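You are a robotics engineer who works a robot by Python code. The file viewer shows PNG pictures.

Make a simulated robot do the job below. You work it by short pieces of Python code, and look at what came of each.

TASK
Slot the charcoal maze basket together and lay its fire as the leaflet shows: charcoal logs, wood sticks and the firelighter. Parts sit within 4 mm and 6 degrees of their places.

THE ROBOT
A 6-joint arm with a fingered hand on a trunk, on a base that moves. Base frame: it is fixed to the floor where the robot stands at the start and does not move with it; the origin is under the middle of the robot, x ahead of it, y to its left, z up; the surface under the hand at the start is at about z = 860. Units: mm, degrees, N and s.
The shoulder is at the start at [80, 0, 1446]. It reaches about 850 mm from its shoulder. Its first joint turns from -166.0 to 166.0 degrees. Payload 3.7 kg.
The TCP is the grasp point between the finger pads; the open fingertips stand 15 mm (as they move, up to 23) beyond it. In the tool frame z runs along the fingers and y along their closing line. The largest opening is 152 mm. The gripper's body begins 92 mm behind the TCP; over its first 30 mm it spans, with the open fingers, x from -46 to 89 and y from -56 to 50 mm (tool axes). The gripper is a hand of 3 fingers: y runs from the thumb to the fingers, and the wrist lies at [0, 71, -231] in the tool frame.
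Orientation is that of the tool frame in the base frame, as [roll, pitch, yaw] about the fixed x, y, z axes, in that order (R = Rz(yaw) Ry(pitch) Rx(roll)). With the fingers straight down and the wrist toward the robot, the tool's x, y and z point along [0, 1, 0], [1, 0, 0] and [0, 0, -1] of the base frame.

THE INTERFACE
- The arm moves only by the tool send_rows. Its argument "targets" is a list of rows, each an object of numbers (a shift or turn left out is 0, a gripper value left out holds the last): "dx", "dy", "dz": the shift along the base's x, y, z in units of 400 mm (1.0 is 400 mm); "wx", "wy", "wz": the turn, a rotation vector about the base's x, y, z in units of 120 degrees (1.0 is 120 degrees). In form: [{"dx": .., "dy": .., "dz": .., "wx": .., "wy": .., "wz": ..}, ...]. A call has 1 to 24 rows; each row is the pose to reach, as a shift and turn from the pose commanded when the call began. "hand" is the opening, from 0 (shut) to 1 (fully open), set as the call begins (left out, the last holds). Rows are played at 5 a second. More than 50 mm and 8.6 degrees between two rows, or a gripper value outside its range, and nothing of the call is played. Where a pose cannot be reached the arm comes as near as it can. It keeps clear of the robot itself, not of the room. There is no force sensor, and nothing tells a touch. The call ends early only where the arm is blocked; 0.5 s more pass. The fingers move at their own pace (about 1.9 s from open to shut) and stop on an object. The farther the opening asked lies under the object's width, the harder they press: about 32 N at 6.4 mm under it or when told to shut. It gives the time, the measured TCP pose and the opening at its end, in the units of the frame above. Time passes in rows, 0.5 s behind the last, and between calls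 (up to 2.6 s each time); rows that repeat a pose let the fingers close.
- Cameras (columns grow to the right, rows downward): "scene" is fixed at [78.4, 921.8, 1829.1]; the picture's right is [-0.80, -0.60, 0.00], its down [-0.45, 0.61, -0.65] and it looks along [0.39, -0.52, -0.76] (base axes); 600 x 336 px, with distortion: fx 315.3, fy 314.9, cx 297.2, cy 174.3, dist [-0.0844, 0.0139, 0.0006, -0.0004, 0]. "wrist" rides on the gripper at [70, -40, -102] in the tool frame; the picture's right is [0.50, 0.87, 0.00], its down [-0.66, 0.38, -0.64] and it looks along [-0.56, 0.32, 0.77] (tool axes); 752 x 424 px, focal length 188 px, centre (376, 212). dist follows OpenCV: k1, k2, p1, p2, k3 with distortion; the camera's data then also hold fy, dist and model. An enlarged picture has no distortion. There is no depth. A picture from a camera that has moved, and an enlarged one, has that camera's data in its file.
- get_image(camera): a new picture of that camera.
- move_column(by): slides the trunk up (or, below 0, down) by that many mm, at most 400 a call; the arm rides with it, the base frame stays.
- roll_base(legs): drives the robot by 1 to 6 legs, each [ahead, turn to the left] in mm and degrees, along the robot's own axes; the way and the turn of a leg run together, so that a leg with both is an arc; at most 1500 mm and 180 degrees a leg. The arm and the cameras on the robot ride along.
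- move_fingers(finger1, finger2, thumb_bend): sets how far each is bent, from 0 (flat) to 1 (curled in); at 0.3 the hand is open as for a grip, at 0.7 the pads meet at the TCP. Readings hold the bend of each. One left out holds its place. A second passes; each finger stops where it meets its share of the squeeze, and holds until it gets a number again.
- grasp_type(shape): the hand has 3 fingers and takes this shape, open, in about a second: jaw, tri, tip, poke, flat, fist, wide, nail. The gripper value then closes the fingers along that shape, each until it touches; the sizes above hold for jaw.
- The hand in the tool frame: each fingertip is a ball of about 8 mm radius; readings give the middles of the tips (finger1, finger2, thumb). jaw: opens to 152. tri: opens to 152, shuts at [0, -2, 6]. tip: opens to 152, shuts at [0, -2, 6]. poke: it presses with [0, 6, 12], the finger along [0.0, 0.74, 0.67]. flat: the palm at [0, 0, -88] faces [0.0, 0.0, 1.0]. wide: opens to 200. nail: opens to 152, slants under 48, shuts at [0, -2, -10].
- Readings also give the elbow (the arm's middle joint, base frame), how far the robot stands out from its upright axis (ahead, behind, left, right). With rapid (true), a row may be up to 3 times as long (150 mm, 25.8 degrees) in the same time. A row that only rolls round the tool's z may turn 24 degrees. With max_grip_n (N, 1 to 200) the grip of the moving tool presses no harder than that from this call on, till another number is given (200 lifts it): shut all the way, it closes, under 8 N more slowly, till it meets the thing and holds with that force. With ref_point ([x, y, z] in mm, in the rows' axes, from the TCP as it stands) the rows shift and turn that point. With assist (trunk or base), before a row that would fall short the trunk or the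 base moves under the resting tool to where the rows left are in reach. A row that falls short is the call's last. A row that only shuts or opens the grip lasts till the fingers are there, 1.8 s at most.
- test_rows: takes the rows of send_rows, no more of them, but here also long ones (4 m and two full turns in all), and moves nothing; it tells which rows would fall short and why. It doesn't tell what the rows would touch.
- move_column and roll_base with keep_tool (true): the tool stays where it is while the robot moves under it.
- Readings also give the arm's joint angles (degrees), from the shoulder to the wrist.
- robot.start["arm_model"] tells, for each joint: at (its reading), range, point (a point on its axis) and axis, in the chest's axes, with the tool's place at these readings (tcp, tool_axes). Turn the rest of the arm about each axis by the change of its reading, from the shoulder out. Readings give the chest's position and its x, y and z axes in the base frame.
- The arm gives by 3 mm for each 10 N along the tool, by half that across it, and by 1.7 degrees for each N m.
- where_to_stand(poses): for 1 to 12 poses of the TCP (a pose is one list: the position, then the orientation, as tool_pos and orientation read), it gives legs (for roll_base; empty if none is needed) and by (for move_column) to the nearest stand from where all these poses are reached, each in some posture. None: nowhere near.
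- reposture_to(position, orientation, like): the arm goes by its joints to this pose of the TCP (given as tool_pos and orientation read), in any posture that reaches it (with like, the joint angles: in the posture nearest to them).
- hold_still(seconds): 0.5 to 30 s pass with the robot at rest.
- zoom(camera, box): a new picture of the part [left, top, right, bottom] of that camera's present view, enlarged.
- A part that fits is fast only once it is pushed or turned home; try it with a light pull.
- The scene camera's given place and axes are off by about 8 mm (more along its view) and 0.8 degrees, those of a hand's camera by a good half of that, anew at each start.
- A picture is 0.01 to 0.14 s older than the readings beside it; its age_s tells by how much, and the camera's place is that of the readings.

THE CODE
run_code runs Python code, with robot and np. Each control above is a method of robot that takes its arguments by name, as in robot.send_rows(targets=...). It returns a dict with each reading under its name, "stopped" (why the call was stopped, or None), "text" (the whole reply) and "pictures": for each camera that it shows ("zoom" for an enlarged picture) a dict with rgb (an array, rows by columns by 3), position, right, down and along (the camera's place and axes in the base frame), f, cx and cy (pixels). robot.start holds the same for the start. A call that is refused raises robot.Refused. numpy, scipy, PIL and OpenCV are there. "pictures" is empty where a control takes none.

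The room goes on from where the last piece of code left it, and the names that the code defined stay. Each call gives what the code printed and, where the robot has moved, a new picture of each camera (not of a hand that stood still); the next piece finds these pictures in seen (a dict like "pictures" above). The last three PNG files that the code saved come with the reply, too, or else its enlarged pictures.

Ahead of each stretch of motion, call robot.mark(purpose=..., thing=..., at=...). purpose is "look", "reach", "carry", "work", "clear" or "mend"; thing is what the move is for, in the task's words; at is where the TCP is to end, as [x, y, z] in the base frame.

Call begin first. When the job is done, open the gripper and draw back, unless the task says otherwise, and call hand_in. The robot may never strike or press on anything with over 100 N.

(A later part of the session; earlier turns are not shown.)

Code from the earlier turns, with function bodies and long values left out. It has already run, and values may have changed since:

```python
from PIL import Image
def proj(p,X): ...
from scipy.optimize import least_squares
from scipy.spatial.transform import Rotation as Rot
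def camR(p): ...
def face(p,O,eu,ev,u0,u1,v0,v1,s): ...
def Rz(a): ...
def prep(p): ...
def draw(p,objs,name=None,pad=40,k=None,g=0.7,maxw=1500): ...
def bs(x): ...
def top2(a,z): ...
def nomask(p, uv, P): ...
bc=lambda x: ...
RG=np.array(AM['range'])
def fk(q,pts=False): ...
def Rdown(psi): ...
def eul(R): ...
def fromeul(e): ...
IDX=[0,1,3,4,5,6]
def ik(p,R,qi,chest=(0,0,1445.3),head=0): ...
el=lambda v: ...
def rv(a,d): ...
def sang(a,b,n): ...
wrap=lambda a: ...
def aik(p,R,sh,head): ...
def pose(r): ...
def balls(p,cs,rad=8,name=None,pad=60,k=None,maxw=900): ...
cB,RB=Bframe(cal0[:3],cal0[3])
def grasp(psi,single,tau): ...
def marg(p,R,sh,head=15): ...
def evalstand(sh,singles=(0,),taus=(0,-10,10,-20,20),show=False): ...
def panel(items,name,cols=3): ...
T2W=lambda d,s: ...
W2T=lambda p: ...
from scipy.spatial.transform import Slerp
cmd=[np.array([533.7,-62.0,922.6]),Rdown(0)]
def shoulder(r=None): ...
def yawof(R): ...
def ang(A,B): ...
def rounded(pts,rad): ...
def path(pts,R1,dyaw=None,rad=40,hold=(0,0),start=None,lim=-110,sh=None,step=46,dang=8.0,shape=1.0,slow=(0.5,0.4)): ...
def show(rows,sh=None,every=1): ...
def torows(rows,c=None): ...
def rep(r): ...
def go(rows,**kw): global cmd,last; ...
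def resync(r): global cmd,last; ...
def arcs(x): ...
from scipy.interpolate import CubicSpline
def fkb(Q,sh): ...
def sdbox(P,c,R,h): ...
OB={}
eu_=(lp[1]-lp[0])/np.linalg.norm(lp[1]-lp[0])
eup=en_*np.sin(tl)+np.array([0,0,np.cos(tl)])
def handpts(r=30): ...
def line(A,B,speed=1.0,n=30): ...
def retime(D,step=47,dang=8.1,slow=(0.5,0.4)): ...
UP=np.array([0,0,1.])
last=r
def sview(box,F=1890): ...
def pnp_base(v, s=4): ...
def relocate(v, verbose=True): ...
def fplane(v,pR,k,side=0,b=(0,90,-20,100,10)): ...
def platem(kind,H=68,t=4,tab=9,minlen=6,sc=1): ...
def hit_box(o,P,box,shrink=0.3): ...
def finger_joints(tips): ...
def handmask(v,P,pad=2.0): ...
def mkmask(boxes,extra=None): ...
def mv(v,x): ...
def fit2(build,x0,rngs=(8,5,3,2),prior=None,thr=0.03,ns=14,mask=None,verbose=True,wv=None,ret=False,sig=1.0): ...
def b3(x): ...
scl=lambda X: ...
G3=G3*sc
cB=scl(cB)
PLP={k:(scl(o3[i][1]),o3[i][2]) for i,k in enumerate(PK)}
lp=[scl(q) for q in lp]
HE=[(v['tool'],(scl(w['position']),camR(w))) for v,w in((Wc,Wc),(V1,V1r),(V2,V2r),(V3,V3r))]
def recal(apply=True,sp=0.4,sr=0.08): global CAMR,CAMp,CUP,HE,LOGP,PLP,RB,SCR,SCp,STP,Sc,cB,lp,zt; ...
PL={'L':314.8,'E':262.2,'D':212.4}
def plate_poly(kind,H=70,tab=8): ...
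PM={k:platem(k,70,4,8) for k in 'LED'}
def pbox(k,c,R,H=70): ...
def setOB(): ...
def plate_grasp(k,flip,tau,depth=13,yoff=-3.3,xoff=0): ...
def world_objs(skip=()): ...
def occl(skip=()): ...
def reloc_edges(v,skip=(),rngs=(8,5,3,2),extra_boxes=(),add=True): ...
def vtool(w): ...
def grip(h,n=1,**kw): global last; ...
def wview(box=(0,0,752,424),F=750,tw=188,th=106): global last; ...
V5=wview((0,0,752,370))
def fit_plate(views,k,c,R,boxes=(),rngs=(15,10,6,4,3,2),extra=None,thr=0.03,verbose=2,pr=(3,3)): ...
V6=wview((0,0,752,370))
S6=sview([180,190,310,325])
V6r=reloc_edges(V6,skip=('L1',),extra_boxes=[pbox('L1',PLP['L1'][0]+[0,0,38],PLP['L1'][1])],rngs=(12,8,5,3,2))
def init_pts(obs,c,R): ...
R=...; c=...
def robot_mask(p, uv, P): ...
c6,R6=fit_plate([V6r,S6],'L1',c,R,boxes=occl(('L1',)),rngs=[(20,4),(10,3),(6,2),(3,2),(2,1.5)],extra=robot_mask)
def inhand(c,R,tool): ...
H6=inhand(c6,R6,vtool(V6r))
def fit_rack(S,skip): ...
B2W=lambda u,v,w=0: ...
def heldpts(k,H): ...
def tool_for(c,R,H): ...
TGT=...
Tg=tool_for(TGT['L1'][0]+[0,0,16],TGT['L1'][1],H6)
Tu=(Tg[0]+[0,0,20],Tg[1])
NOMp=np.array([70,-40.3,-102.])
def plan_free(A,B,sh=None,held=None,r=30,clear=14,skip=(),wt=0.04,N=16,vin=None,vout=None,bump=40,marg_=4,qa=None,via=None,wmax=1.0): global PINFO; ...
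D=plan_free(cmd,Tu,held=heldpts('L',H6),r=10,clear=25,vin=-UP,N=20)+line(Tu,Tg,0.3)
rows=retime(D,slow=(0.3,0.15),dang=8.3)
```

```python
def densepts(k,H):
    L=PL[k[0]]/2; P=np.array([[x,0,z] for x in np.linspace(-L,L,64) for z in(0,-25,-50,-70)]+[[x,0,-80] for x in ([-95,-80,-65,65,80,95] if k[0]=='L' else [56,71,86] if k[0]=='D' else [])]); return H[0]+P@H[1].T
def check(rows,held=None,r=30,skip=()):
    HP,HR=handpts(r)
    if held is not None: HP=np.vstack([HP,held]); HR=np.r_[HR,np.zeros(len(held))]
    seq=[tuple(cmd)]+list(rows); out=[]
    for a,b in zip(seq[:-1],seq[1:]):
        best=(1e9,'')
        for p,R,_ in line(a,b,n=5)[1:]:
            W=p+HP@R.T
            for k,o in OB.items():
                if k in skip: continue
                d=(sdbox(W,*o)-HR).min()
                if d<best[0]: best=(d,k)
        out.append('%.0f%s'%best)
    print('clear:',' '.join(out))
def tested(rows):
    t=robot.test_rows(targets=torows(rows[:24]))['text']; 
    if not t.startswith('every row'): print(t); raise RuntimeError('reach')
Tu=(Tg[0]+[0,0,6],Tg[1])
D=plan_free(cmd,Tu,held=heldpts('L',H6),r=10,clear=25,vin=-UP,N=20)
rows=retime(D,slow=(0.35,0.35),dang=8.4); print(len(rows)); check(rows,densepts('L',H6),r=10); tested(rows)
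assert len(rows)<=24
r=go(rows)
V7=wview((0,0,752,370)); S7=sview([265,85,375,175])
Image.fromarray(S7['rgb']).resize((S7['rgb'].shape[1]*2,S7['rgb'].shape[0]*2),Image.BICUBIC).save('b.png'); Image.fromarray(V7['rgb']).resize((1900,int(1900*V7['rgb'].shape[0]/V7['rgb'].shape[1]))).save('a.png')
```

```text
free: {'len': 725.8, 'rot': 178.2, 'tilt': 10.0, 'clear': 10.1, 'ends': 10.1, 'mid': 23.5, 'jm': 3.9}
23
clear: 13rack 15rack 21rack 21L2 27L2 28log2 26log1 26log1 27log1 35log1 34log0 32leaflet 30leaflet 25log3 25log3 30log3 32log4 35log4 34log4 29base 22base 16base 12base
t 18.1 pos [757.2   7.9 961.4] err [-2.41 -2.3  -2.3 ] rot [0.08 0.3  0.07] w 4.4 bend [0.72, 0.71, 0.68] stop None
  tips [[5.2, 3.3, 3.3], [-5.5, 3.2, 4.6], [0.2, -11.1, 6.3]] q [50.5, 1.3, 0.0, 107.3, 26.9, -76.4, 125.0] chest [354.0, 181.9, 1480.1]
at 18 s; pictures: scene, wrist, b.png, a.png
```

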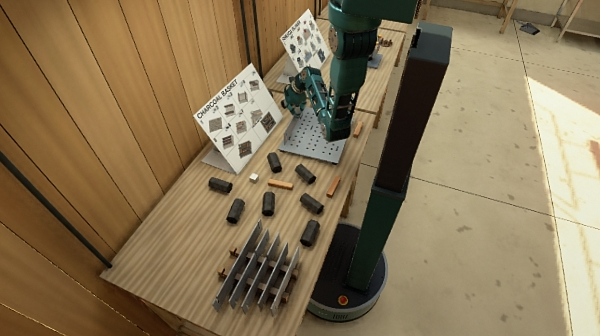

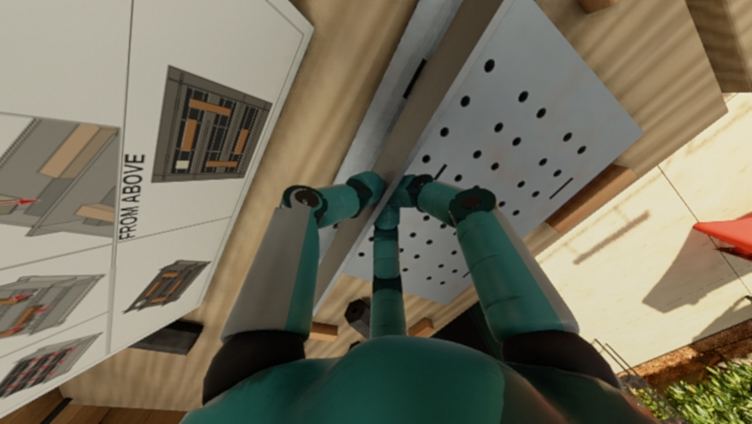

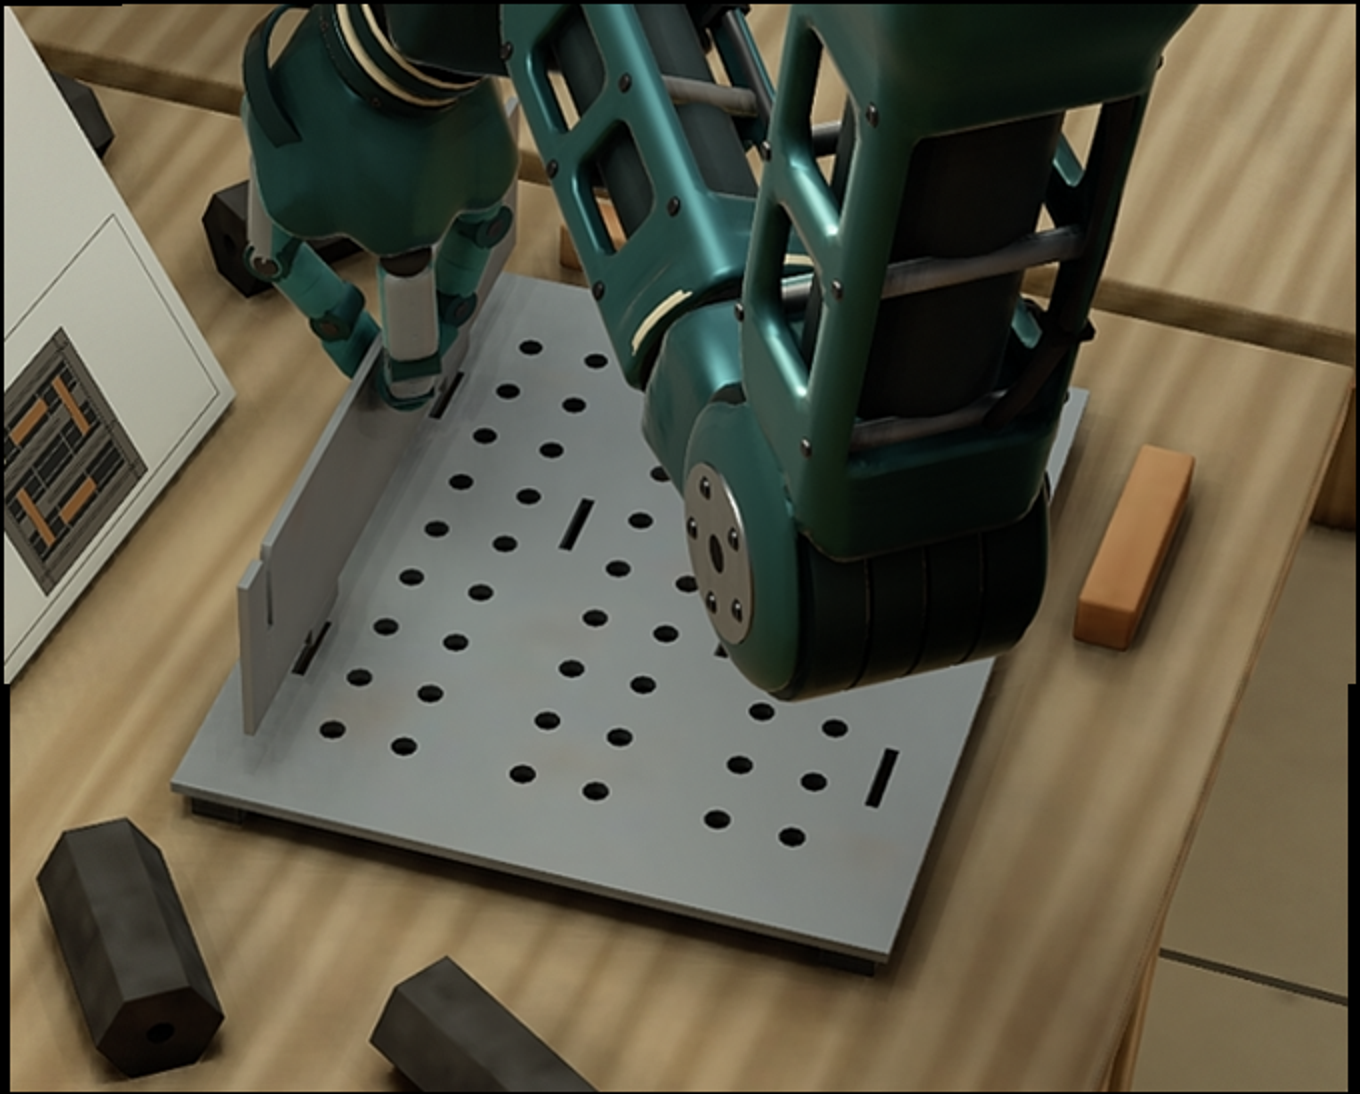

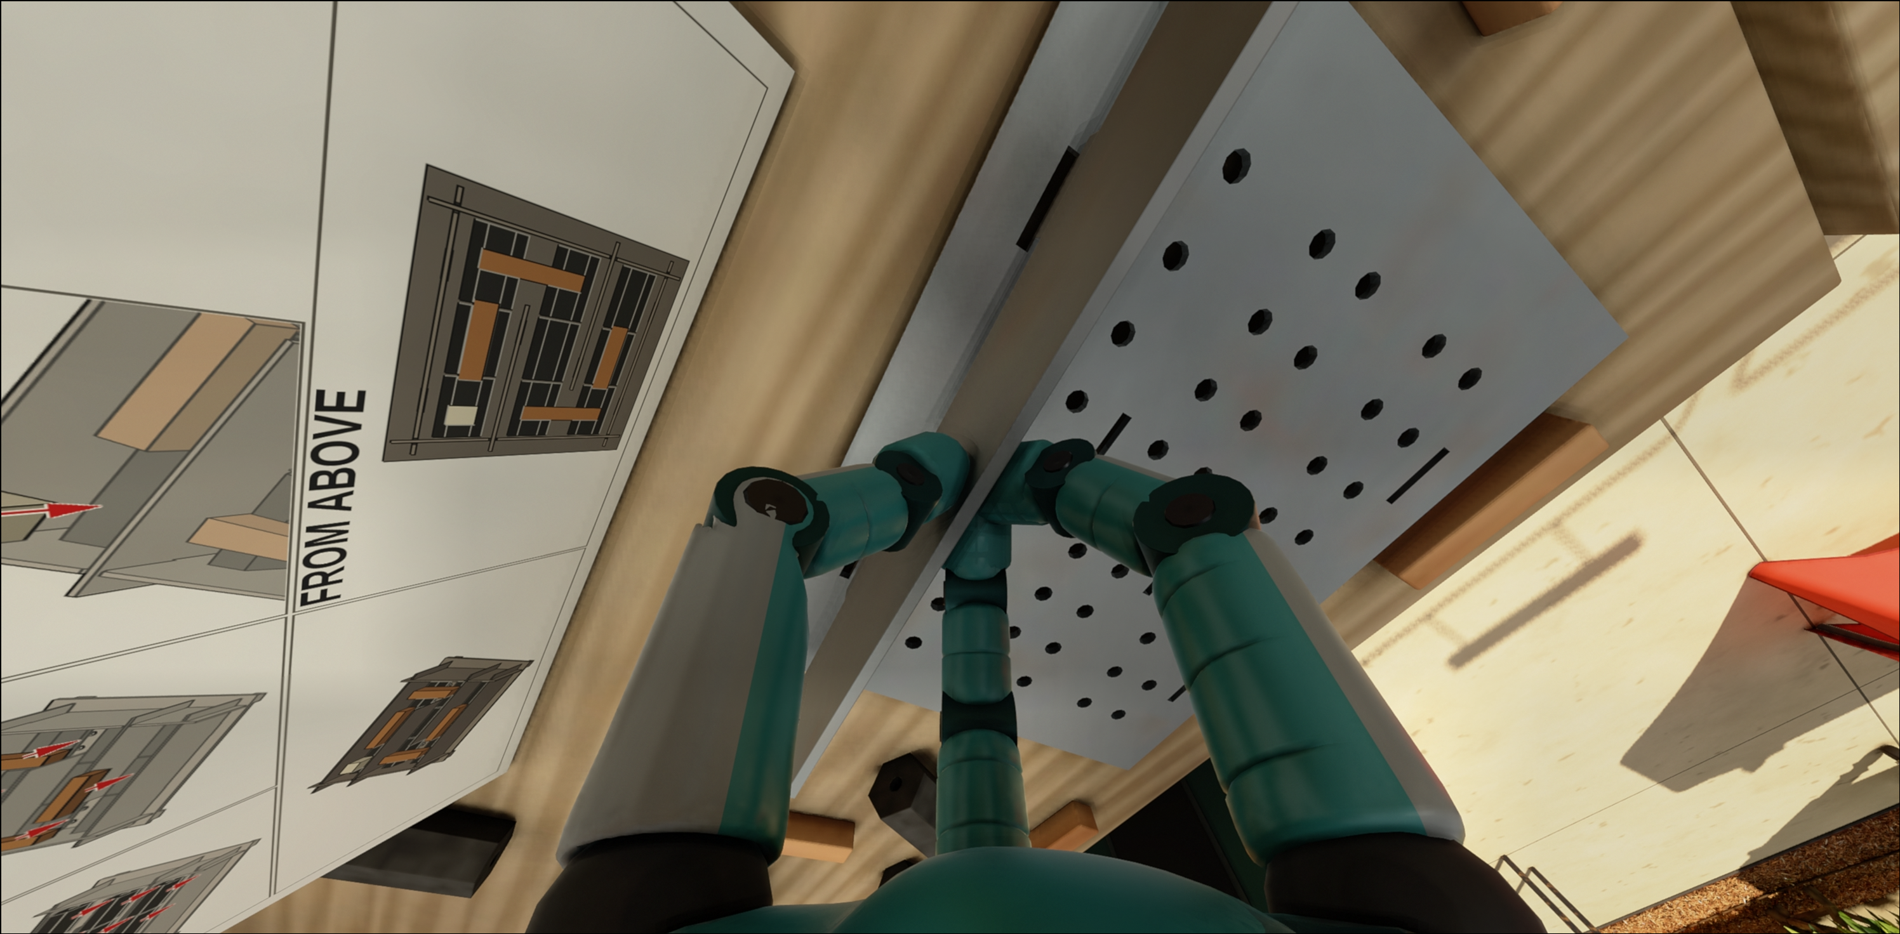

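```python
def relocate(v,verbose=True,add=True):
    v['holes']=pnp_base(v); idx,uv=v['holes']; Gw=cB+G3@RB.T
    def f(x):
        r=(proj(mv(v,x),Gw[idx])-uv).ravel()/0.3; r=np.sign(r)*1.5*np.sqrt(np.log1p((r/1.5)**2)) if rob else r
        return np.r_[r,x[:3]/3,x[3:]/0.3]
    rob=False; x=least_squares(f,np.zeros(6)).x; rob=True; r=least_squares(f,x)
    if verbose: print('holes',len(idx),'shift',r.x[:3],'rot',r.x[3:],'rms',(r.fun[:-6].std()*0.3).round(2))
    w=mv(v,r.x)
    if add and 'tool' in v: HE.append((v['tool'],(w['position'],camR(w))))
    return w
V7r=relocate(V7)
hS=pnp_base(S7); Gw=cB+G3@RB.T; print('scene holes resid',np.median(proj(S7,Gw[hS[0]])-hS[1],axis=0))
pt,Rt=vtool(V7r); print('vision-cmd',pt-cmd[0],np.degrees(Rot.from_matrix(Rt@cmd[1].T).as_rotvec()))
c7,R7=fit_plate([V7r,S7],'L1',pt+Rt@H6[0],Rt@H6[1],rngs=[(5,2),(3,2),(2,1.5)],extra=robot_mask,pr=(1,0.5))
def perr(k,c,R):
    ct,Rt_=TGT[k]; KP={'L':[(-80,0,-80),(80,0,-80),(0,0,0)],'E':[(-111,0,-70),(111,0,-70),(0,0,0)],'D':[(-86.2,0,-70),(71.3,0,-80),(0,0,0)]}[k[0]]
    for q in KP: print('  at',RB.T@(ct+Rt_@q-cB),'err uvw',RB.T@(c+R@q-ct-Rt_@q))
    print('  rot uvw',np.degrees(RB.T@Rot.from_matrix(R@Rt_.T).as_rotvec()))
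perr('L1',c7,R7)
draw(V7r,[(PM['L'],c7,R7)],'a.png',maxw=1500); draw(S7,[(PM['L'],c7,R7)],'b.png',maxw=1200)
b=(-165,-60,8,90,14); LT=face(V7r,lp[1],eu_,eup,*b); Image.fromarray(LT).save('c.png')
```

```text
holes 30 shift [ 1.5  -2.17  0.06] rot [ 0.04 -0.11  0.08] rms 0.1
scene holes resid [0.13 0.08]
vision-cmd [-2.15 -3.12 -0.97] [-0.01  0.23  0.09]
n 380 med 0.12 inl 0.93 sd [0.11 0.03 0.08 0.02 0.05 0.02]
plate corr [-0.81 -0.08  0.32 -0.53 -0.41  0.35]
  at [ 80. 111. -10.] err uvw [ 2.48 -1.8  20.67]
  at [-80. 111. -10.] err uvw [ 2.49 -3.04 21.99]
  at [ -0. 111.  70.] err uvw [ 3.15 -2.85 21.32]
  rot uvw [0.31 0.48 0.44]
at 18 s; pictures: a.png, b.png, c.png
```

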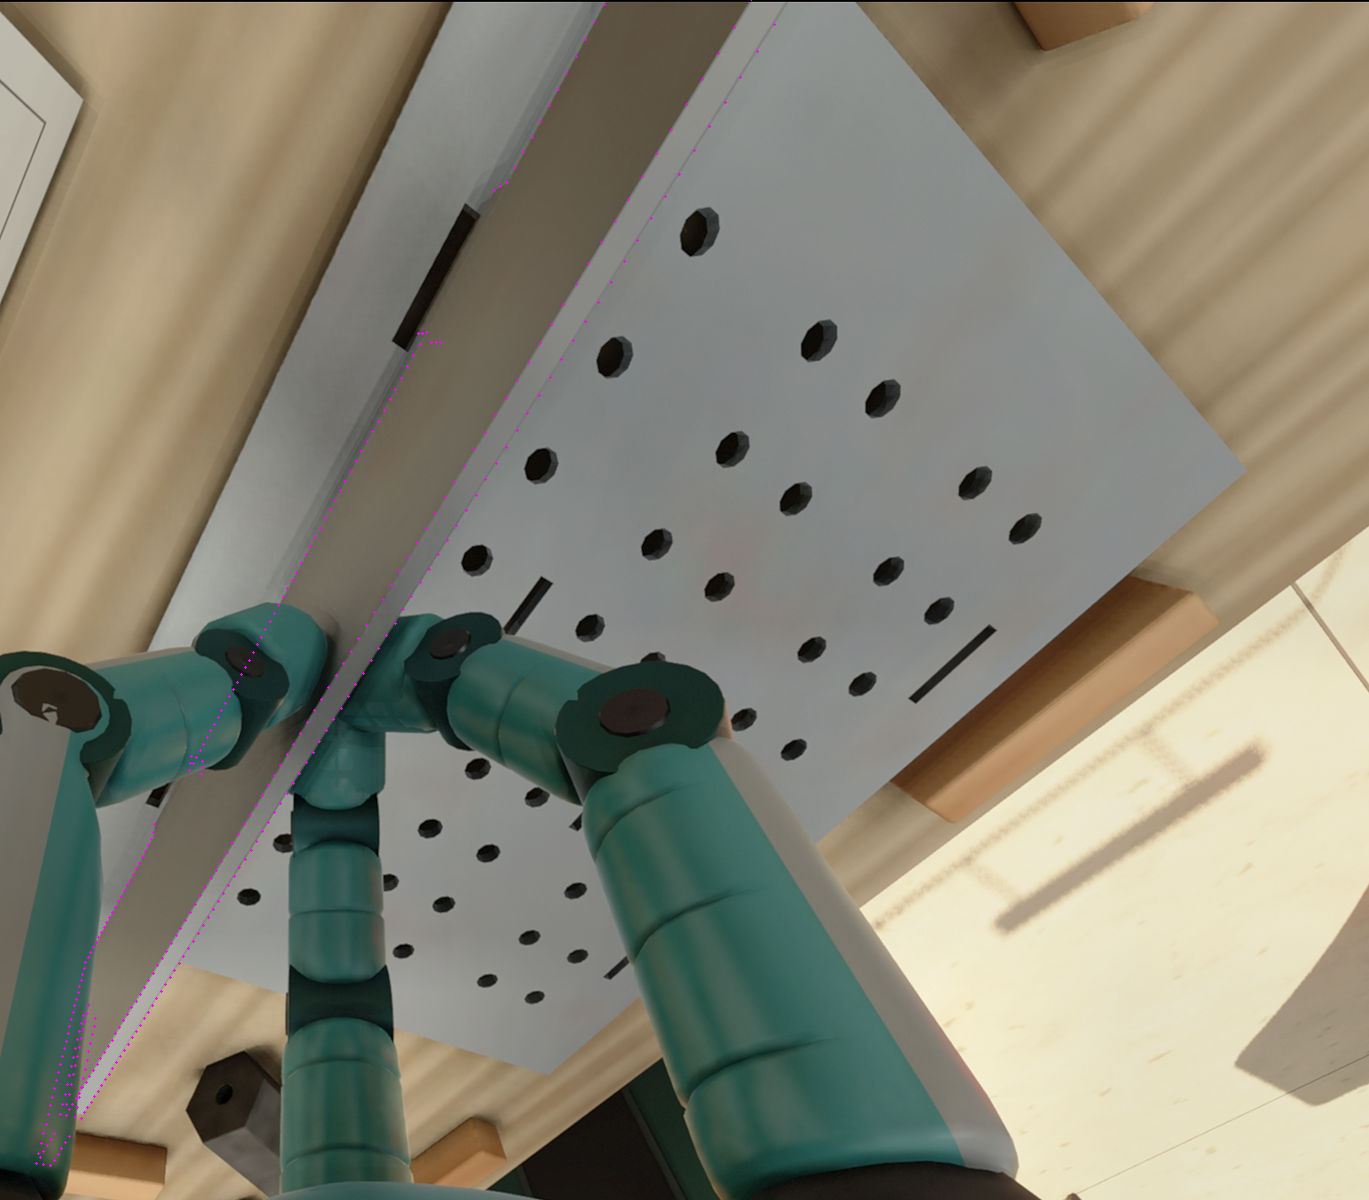

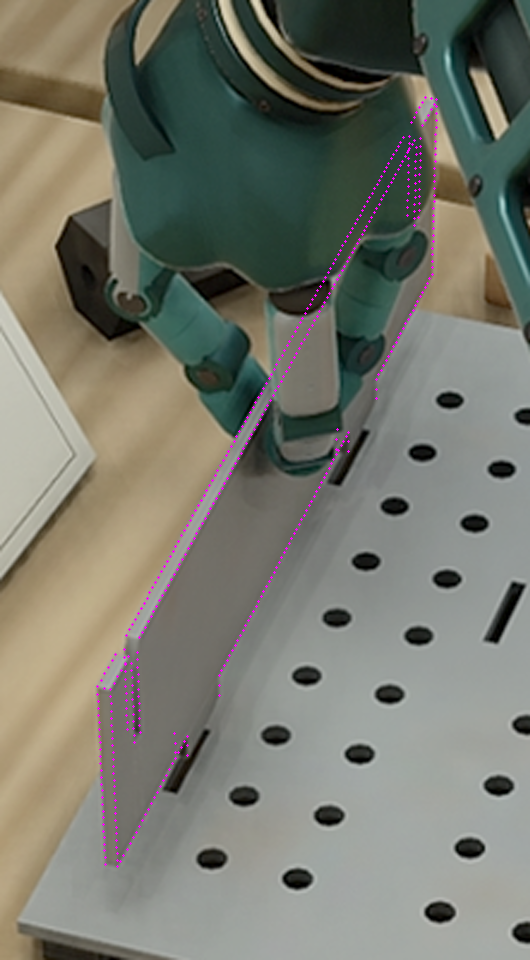

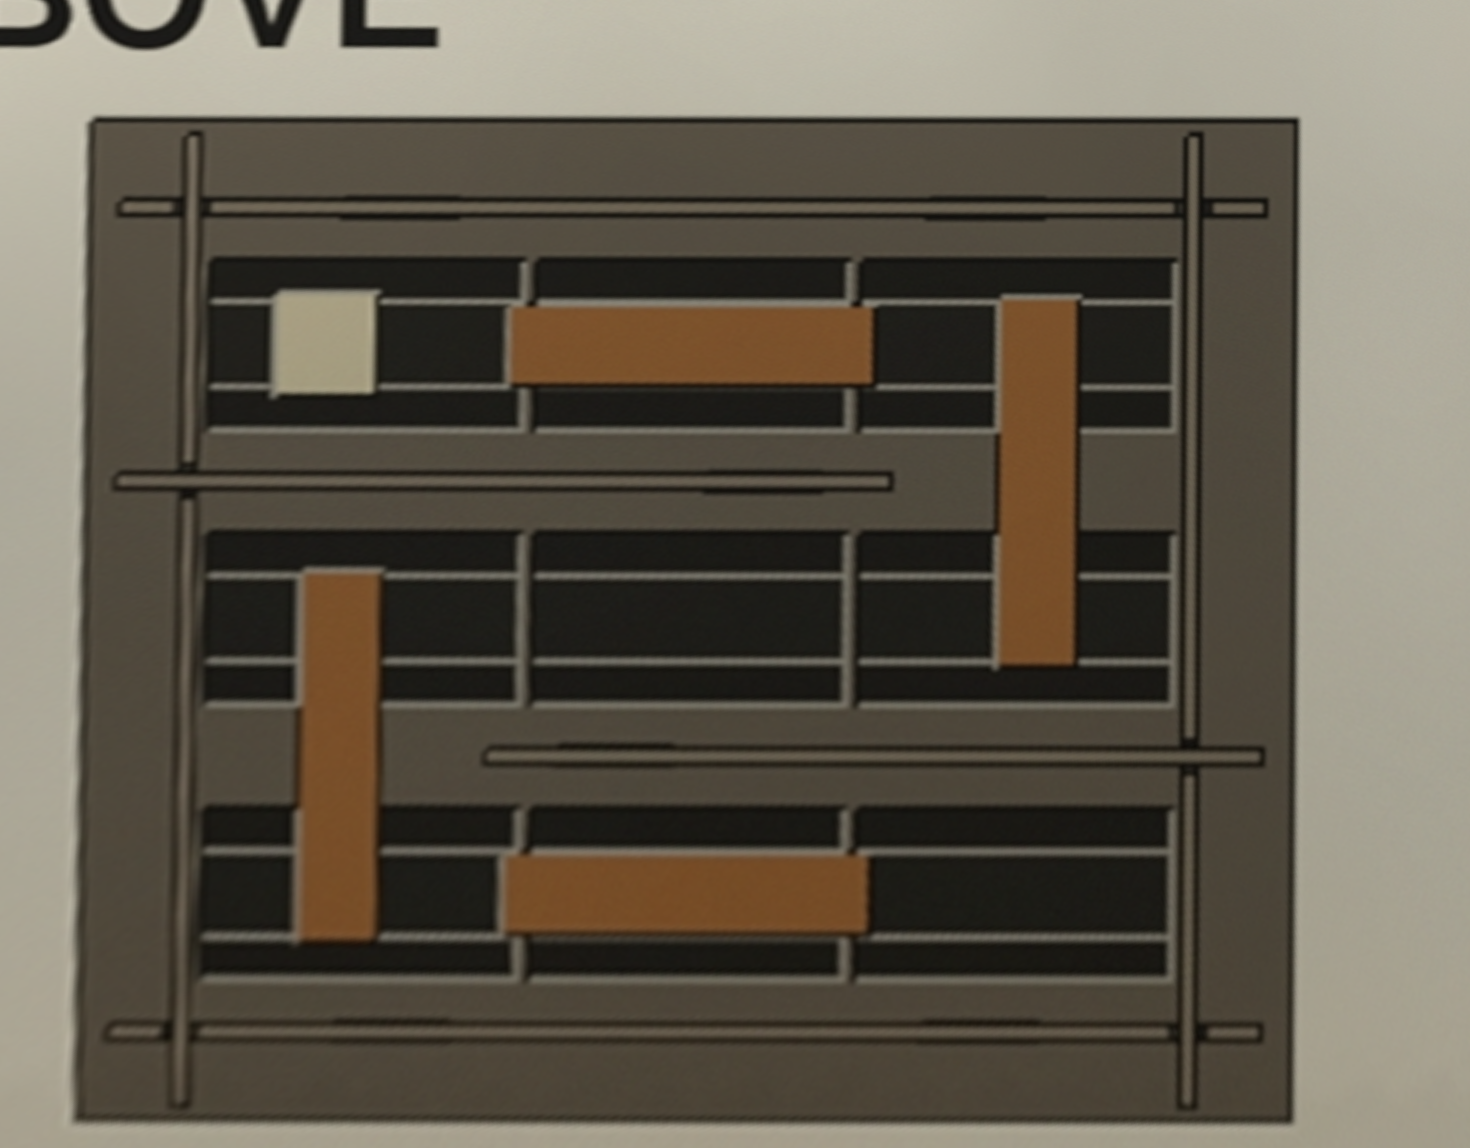

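```python
def corrected(k,c,R,h):
    ct,Rt_=TGT[k]; dR=Rt_@R.T; return ct+[0,0,h]+dR@(cmd[0]-c),dR@cmd[1]
def measure(k,H,sbox=[265,85,375,175],boxes=None,rngs=[(5,2),(3,2),(2,1.5)],pics=True,pr=(1,0.5)):
    global Vm,Sm
    V=wview((0,0,752,370)); S=sview(sbox); Vm=relocate(V); Sm=S
    pt,Rt=vtool(Vm); print('vision-cmd',pt-cmd[0],np.degrees(Rot.from_matrix(Rt@cmd[1].T).as_rotvec()))
    bx=[pbox(j,*PLP[j]) for j in PLP if j!=k]+[OB['base']] if boxes is None else boxes
    c,R=fit_plate([Vm,S],k,pt+Rt@H[0],Rt@H[1],boxes=bx,rngs=rngs,extra=robot_mask,pr=pr); perr(k,c,R)
    if pics: draw(Vm,[(PM[k[0]],c,R)],'a.png',maxw=1400); draw(S,[(PM[k[0]],c,R)],'b.png',maxw=1100)
    return c,R,inhand(c,R,(pt,Rt))
H=inhand(c7,R7,vtool(V7r))
Tn=corrected('L1',c7,R7,12.5); rows=retime(line(cmd,Tn,0.12),slow=(0.12,0.1)); print(len(rows))
r=go(rows)
c,R,H=measure('L1',H)
```

```text
2
t 18.7 pos [761.1  14.2 952.4] err [-0.31  0.2  -2.45] rot [ 0.27 -0.06 -0.07] w 4.4 bend [0.72, 0.71, 0.68] stop None
  tips [[5.2, 3.3, 3.3], [-5.5, 3.2, 4.6], [0.2, -11.1, 6.3]] q [49.1, 0.6, 0.0, 106.1, 25.9, -73.7, 125.6] chest [354.2, 181.9, 1480.1]
holes 30 shift [-0.22 -2.37 -0.76] rot [ 0.03 -0.01  0.02] rms 0.11
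vision-cmd [-1.09 -1.78 -1.13] [ 0.13 -0.06  0.05]
n 379 med 0.14 inl 0.87 sd [0.1  0.03 0.07 0.02 0.04 0.01]
plate corr [-0.63  0.06 -0.2  -0.11 -0.02 -0.2 ]
  at [ 80. 111. -10.] err uvw [-0.4   1.58 12.04]
  at [-80. 111. -10.] err uvw [-0.4   2.24 12.23]
  at [ -0. 111.  70.] err uvw [-0.31  1.31 12.13]
  rot uvw [ 0.43  0.07 -0.24]
at 19 s; pictures: scene, wrist, a.png, b.png
```

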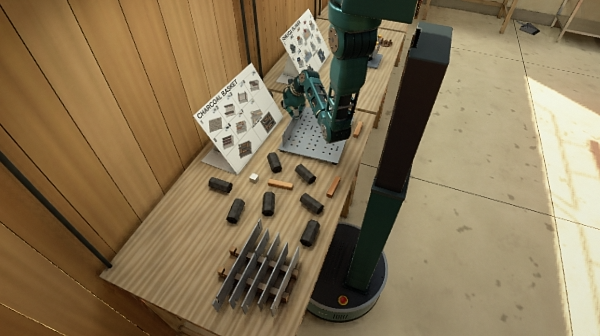

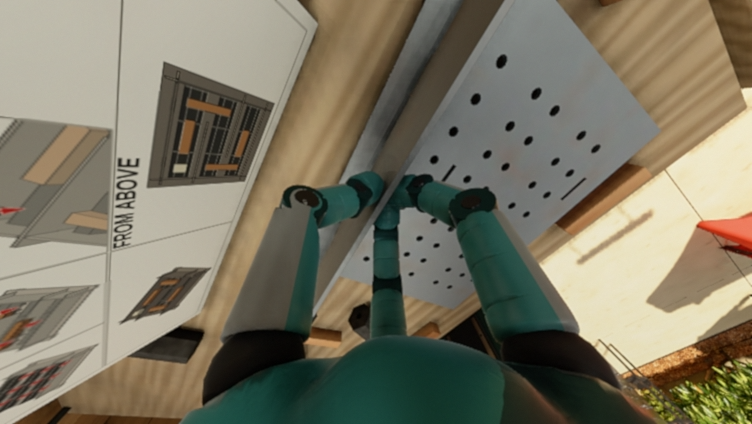

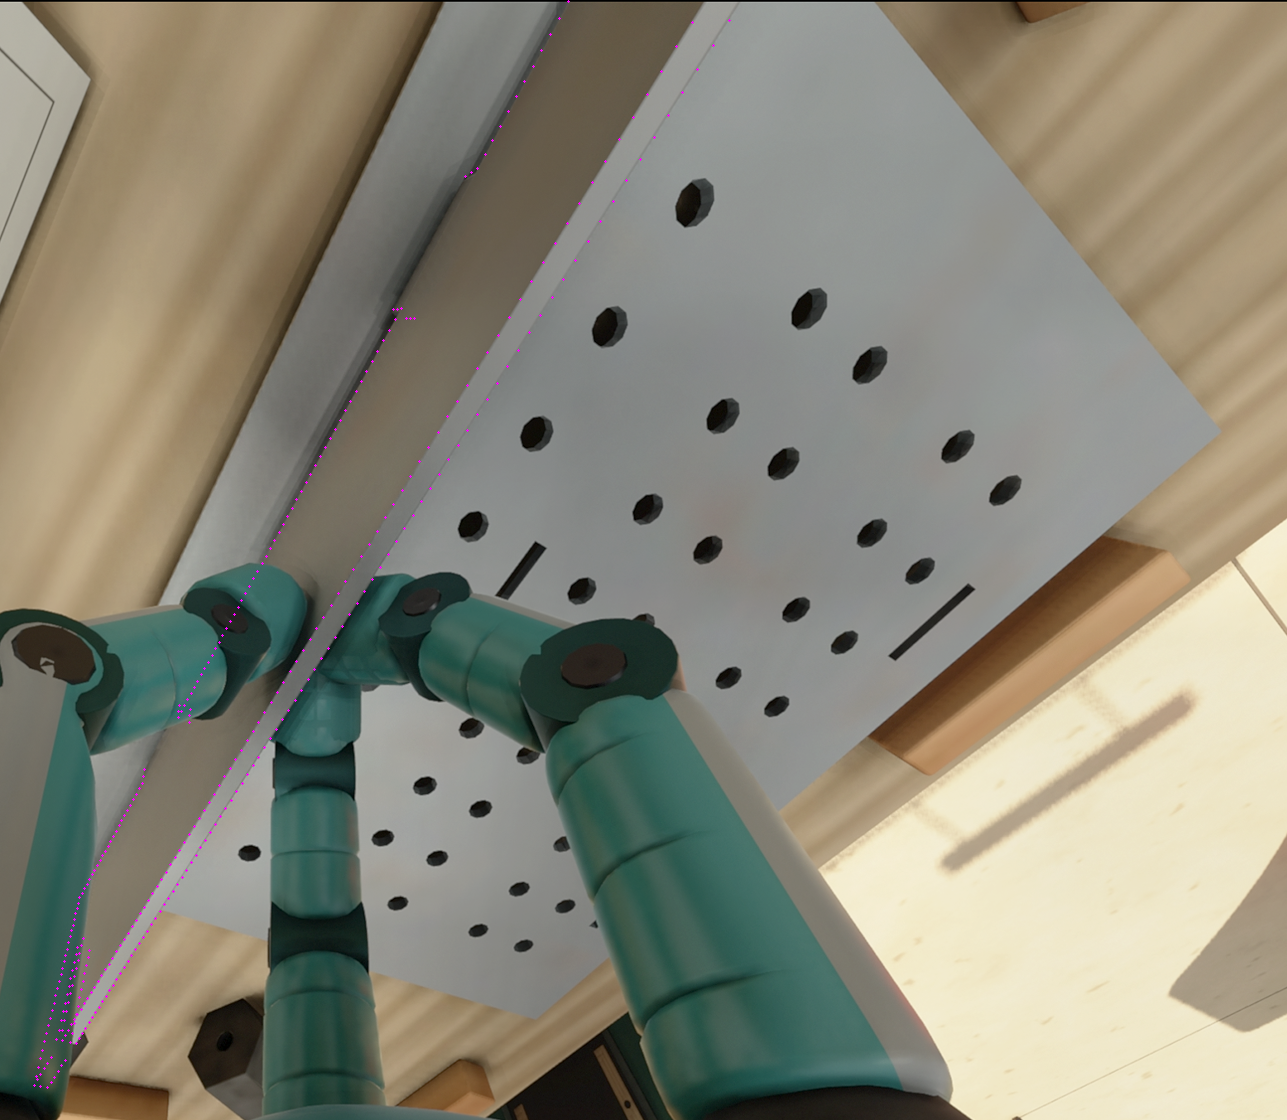

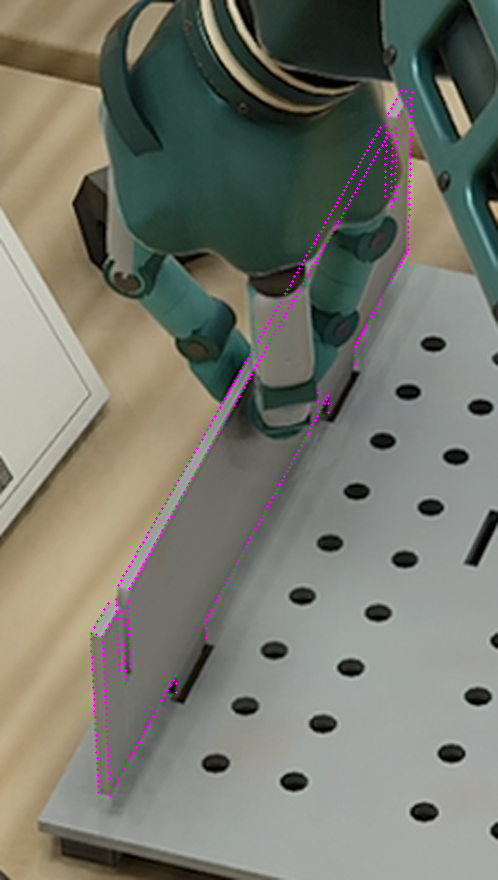

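```python
def partial(Tn,g):
    S=Slerp([0,1],Rot.from_matrix([cmd[1],Tn[1]]))(g).as_matrix(); p=cmd[0]+(Tn[0]-cmd[0])*[g,g,1]; return p,S
Tn=partial(corrected('L1',c,R,11.3),0.85); print(RB.T@(Tn[0]-cmd[0]))
r=go([Tn])
c,R,H=measure('L1',H,pics=False)
```

```text
[ 0.28 -1.18 -0.82]
t 19.1 pos [760.   12.7 952.7] err [-0.36 -0.69 -1.33] rot [ 0.14  0.24 -0.1 ] w 4.4 bend [0.72, 0.71, 0.68] stop None
  tips [[5.2, 3.3, 3.3], [-5.5, 3.2, 4.6], [0.2, -11.1, 6.3]] q [48.9, 0.8, 0.0, 105.9, 25.3, -73.9, 125.7] chest [354.2, 181.6, 1480.1]
holes 31 shift [-0.12 -1.84 -0.28] rot [ 0.09 -0.04 -0.03] rms 0.1
vision-cmd [-0.68 -2.55 -0.74] [ 0.03  0.13 -0.18]
n 390 med 0.19 inl 0.84 sd [0.1  0.02 0.06 0.02 0.04 0.01]
plate corr [ 0.06  0.03 -0.04 -0.02  0.04 -0.11]
  at [ 80. 111. -10.] err uvw [ 0.84 -0.33 11.72]
  at [-80. 111. -10.] err uvw [ 0.85  0.7  11.53]
  at [ -0. 111.  70.] err uvw [ 0.75  0.37 11.62]
  rot uvw [-0.13 -0.07 -0.37]
at 19 s; pictures: scene, wrist, 359_zoom.png, 360_zoom.png, 361_zoom.png
```

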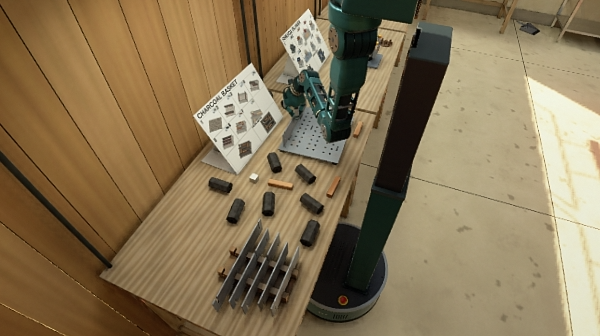

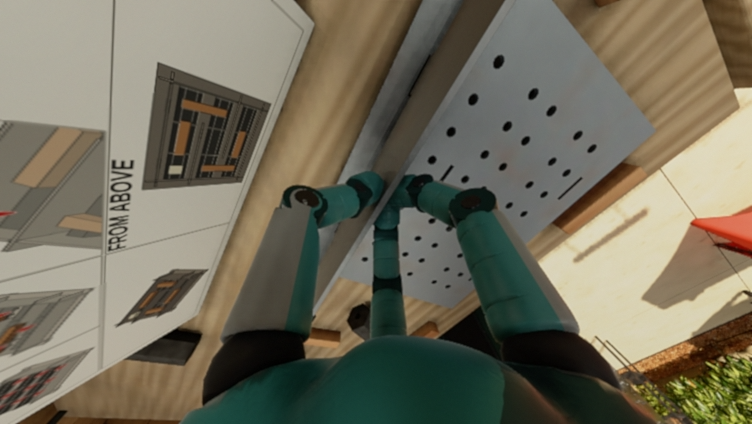

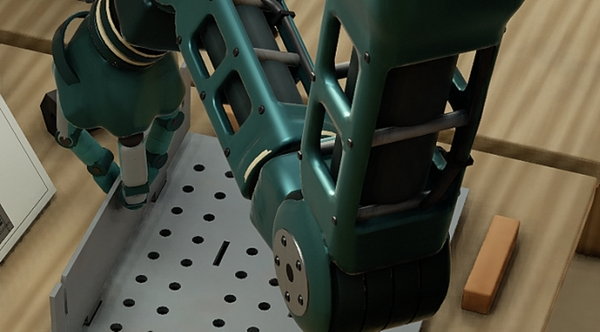

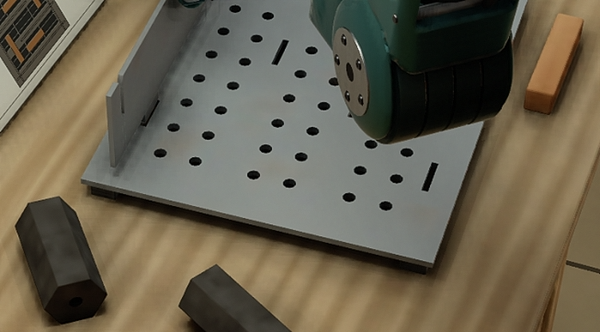

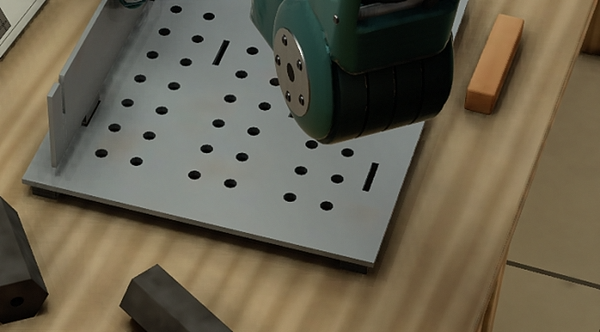

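```python
robot.mark(purpose='work',thing='first long wall into its slots',at=corrected('L1',c,R,0)[0].tolist())
Tn=partial(corrected('L1',c,R,5.5),0.7)
rows=[(cmd[0]+(Tn[0]-cmd[0])*[1,1,0.3],Tn[1]),(cmd[0]+(Tn[0]-cmd[0])*[1,1,0.65],Tn[1]),Tn]
r=go(rows)
c,R,H=measure('L1',H)
```

```text
t 20.1 pos [761.1  13.8 944.9] err [ 1.14 -0.   -3.01] rot [0.04 0.4  0.02] w 4.4 bend [0.72, 0.71, 0.68] stop None
  tips [[5.2, 3.3, 3.3], [-5.5, 3.2, 4.6], [0.2, -11.1, 6.3]] q [49.0, 0.8, 0.0, 104.6, 25.8, -73.0, 124.7] chest [354.3, 181.6, 1480.1]
holes 31 shift [ 0.15 -2.77  0.16] rot [ 0.04 -0.1  -0.08] rms 0.09
vision-cmd [-0.1  -2.32 -1.3 ] [0.02 0.34 0.06]
n 388 med 0.2 inl 0.8 sd [0.12 0.03 0.07 0.02 0.04 0.01]
plate corr [ 0.24  0.03 -0.13  0.   -0.06  0.05]
  at [ 80. 111. -10.] err uvw [-0.2   0.63  4.66]
  at [-80. 111. -10.] err uvw [-0.2   0.14  4.92]
  at [ -0. 111.  70.] err uvw [-0.07  0.73  4.79]
  rot uvw [-0.24  0.1   0.18]
at 20 s; pictures: scene, wrist, a.png, b.png
```

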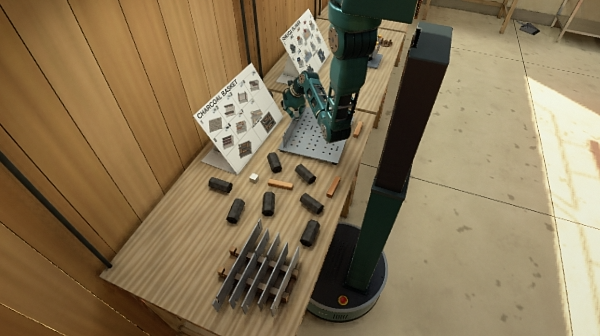

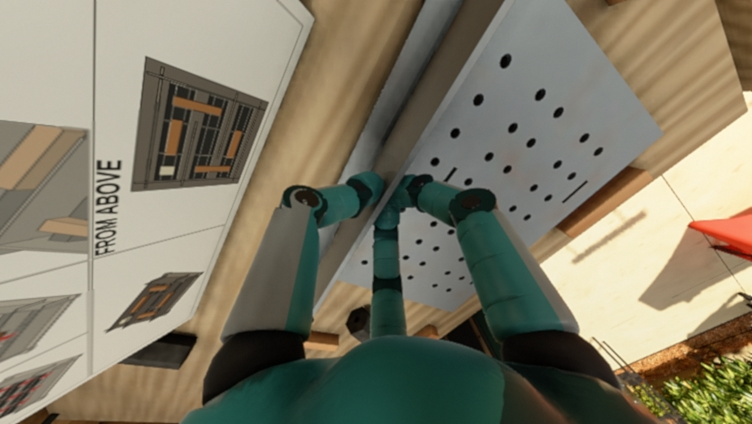

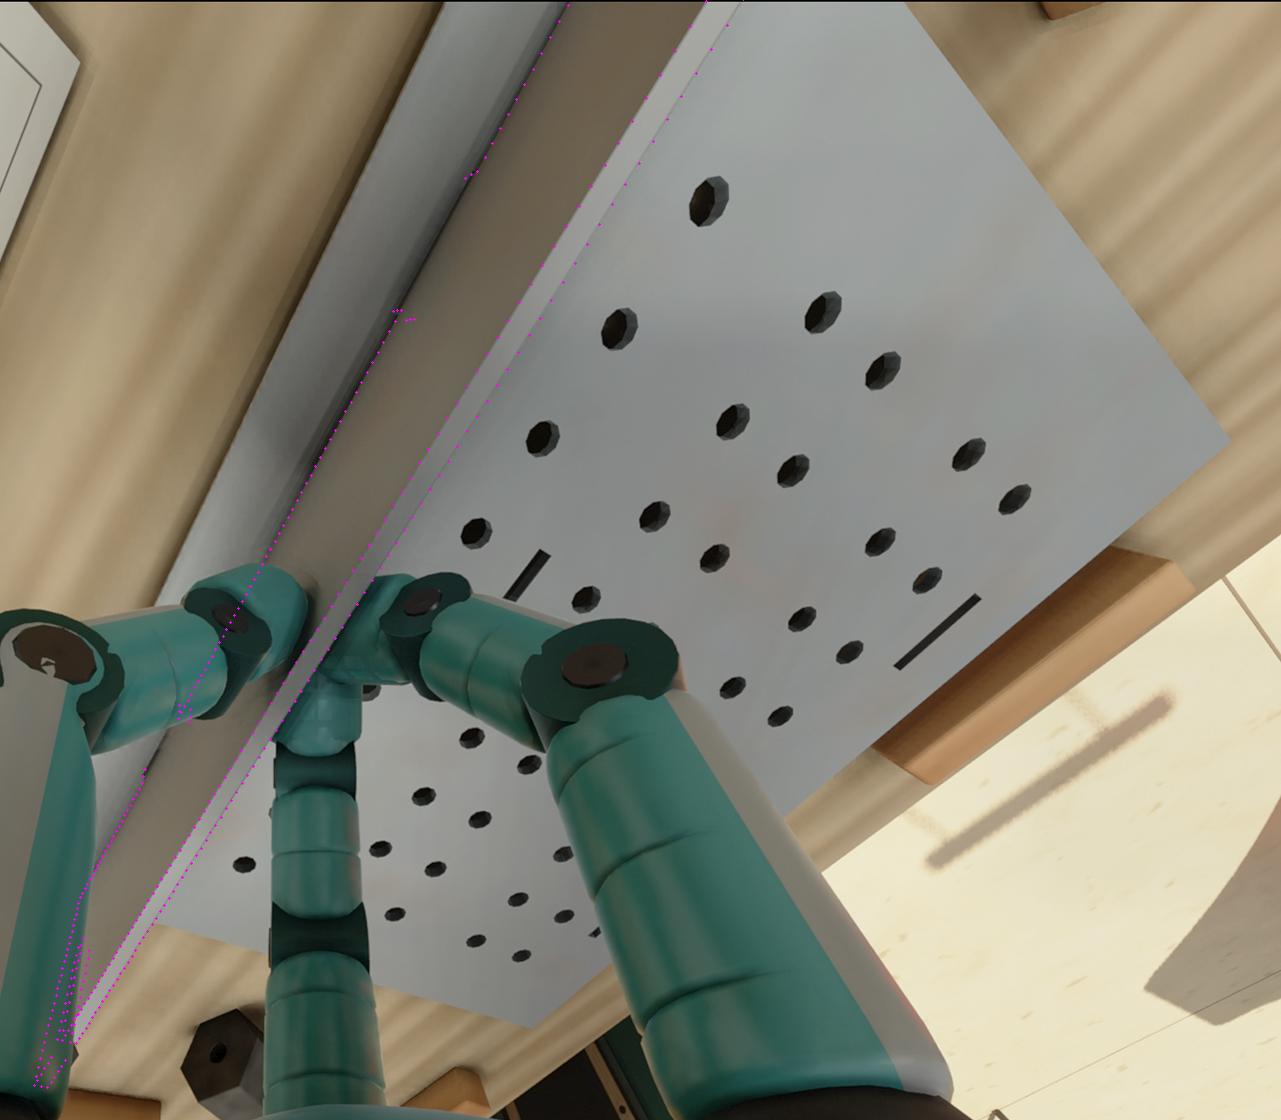

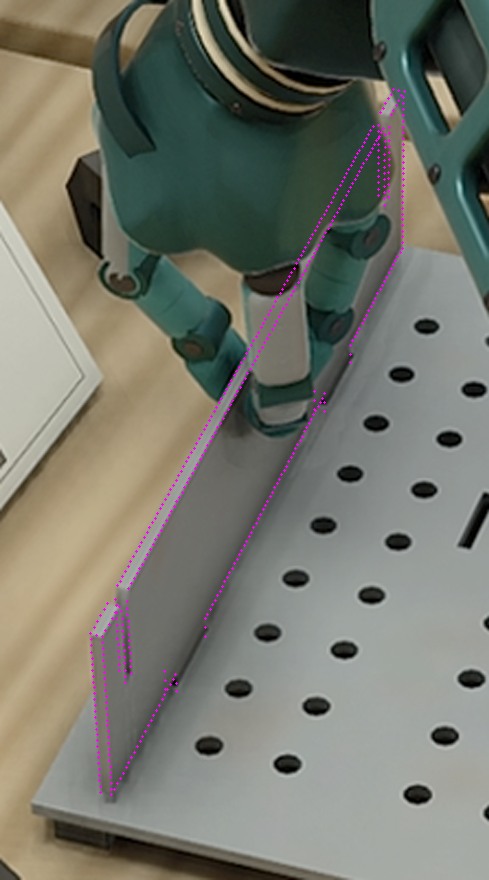

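```python
rows=[(cmd[0]+[0,0,-3.5],cmd[1]),(cmd[0]+[0,0,-6.8],cmd[1])]
r=go(rows)
c,R,H=measure('L1',H,rngs=[(9,4),(5,2),(3,2),(2,1.5)])
HE.pop()
old=np.array([70.45,-41.18,-101.98])
for i in(4,5):
    (pt,Rt),cam=HE[i]; HE[i]=((pt+Rt@(old-NOMp),Rt),cam)
recal(False,sp=0.9,sr=0.1)
```

```text
t 20.7 pos [759.8  14.1 940.2] err [-0.16  0.3  -0.91] rot [ 0.01  0.5  -0.1 ] w 4.5 bend [0.72, 0.71, 0.68] stop None
  tips [[5.2, 3.3, 3.3], [-5.5, 3.2, 4.6], [0.2, -11.1, 6.3]] q [48.9, 0.7, 0.0, 103.6, 25.9, -72.0, 124.2] chest [353.9, 181.9, 1480.2]
holes 30 shift [ 0.97 -3.43  0.02] rot [ 0.12 -0.1  -0.04] rms 0.09
vision-cmd [ 0.12 -1.95  0.88] [0.   0.28 0.09]
n 364 med 0.18 inl 0.83 sd [0.15 0.03 0.08 0.02 0.05 0.02]
plate corr [ 0.2  -0.04 -0.2   0.4   0.05 -0.02]
  at [ 80. 111. -10.] err uvw [-0.59  0.52 -0.05]
  at [-80. 111. -10.] err uvw [-0.59  0.   -0.  ]
  at [ -0. 111.  70.] err uvw [-0.57  1.08 -0.03]
  rot uvw [-0.59  0.02  0.19]
world [-0.1   1.11 -0.03  0.    0.01  0.05] mount [  62.87  -43.91 -102.82] [-0.01 -0.02  0.01] scale% -0.107
    [533. -62. 923.] [-0.17  0.35  0.5   0.05  0.02 -0.07]
    [533. -63. 955.] [ 0.07  0.57  1.05  0.01 -0.05  0.09]
    [301. 431. 994.] [ 0.05 -0.85  0.16  0.05  0.03 -0.  ]
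    [536. 675. 995.] [-0.4  -0.72 -0.36  0.05 -0.16  0.01]
    [531. 686. 938.] [ 0.27 -0.03 -0.06 -0.02  0.03 -0.08]
    [533. 686. 978.] [ 0.1   1.39 -1.24 -0.07  0.03  0.02]
    [756.   9. 963.] [ 1.24 -0.16  0.2   0.01 -0.06  0.09]
    [761.  15. 954.] [-0.65 -0.32 -0.52  0.01  0.03  0.03]
    [760.  12. 954.] [-0.45  0.37 -0.05  0.06  0.   -0.02]
    [759.  14. 947.] [-0.05 -0.6   0.32  0.01 -0.05 -0.08]
at 21 s; pictures: scene, wrist, a.png, b.png
```

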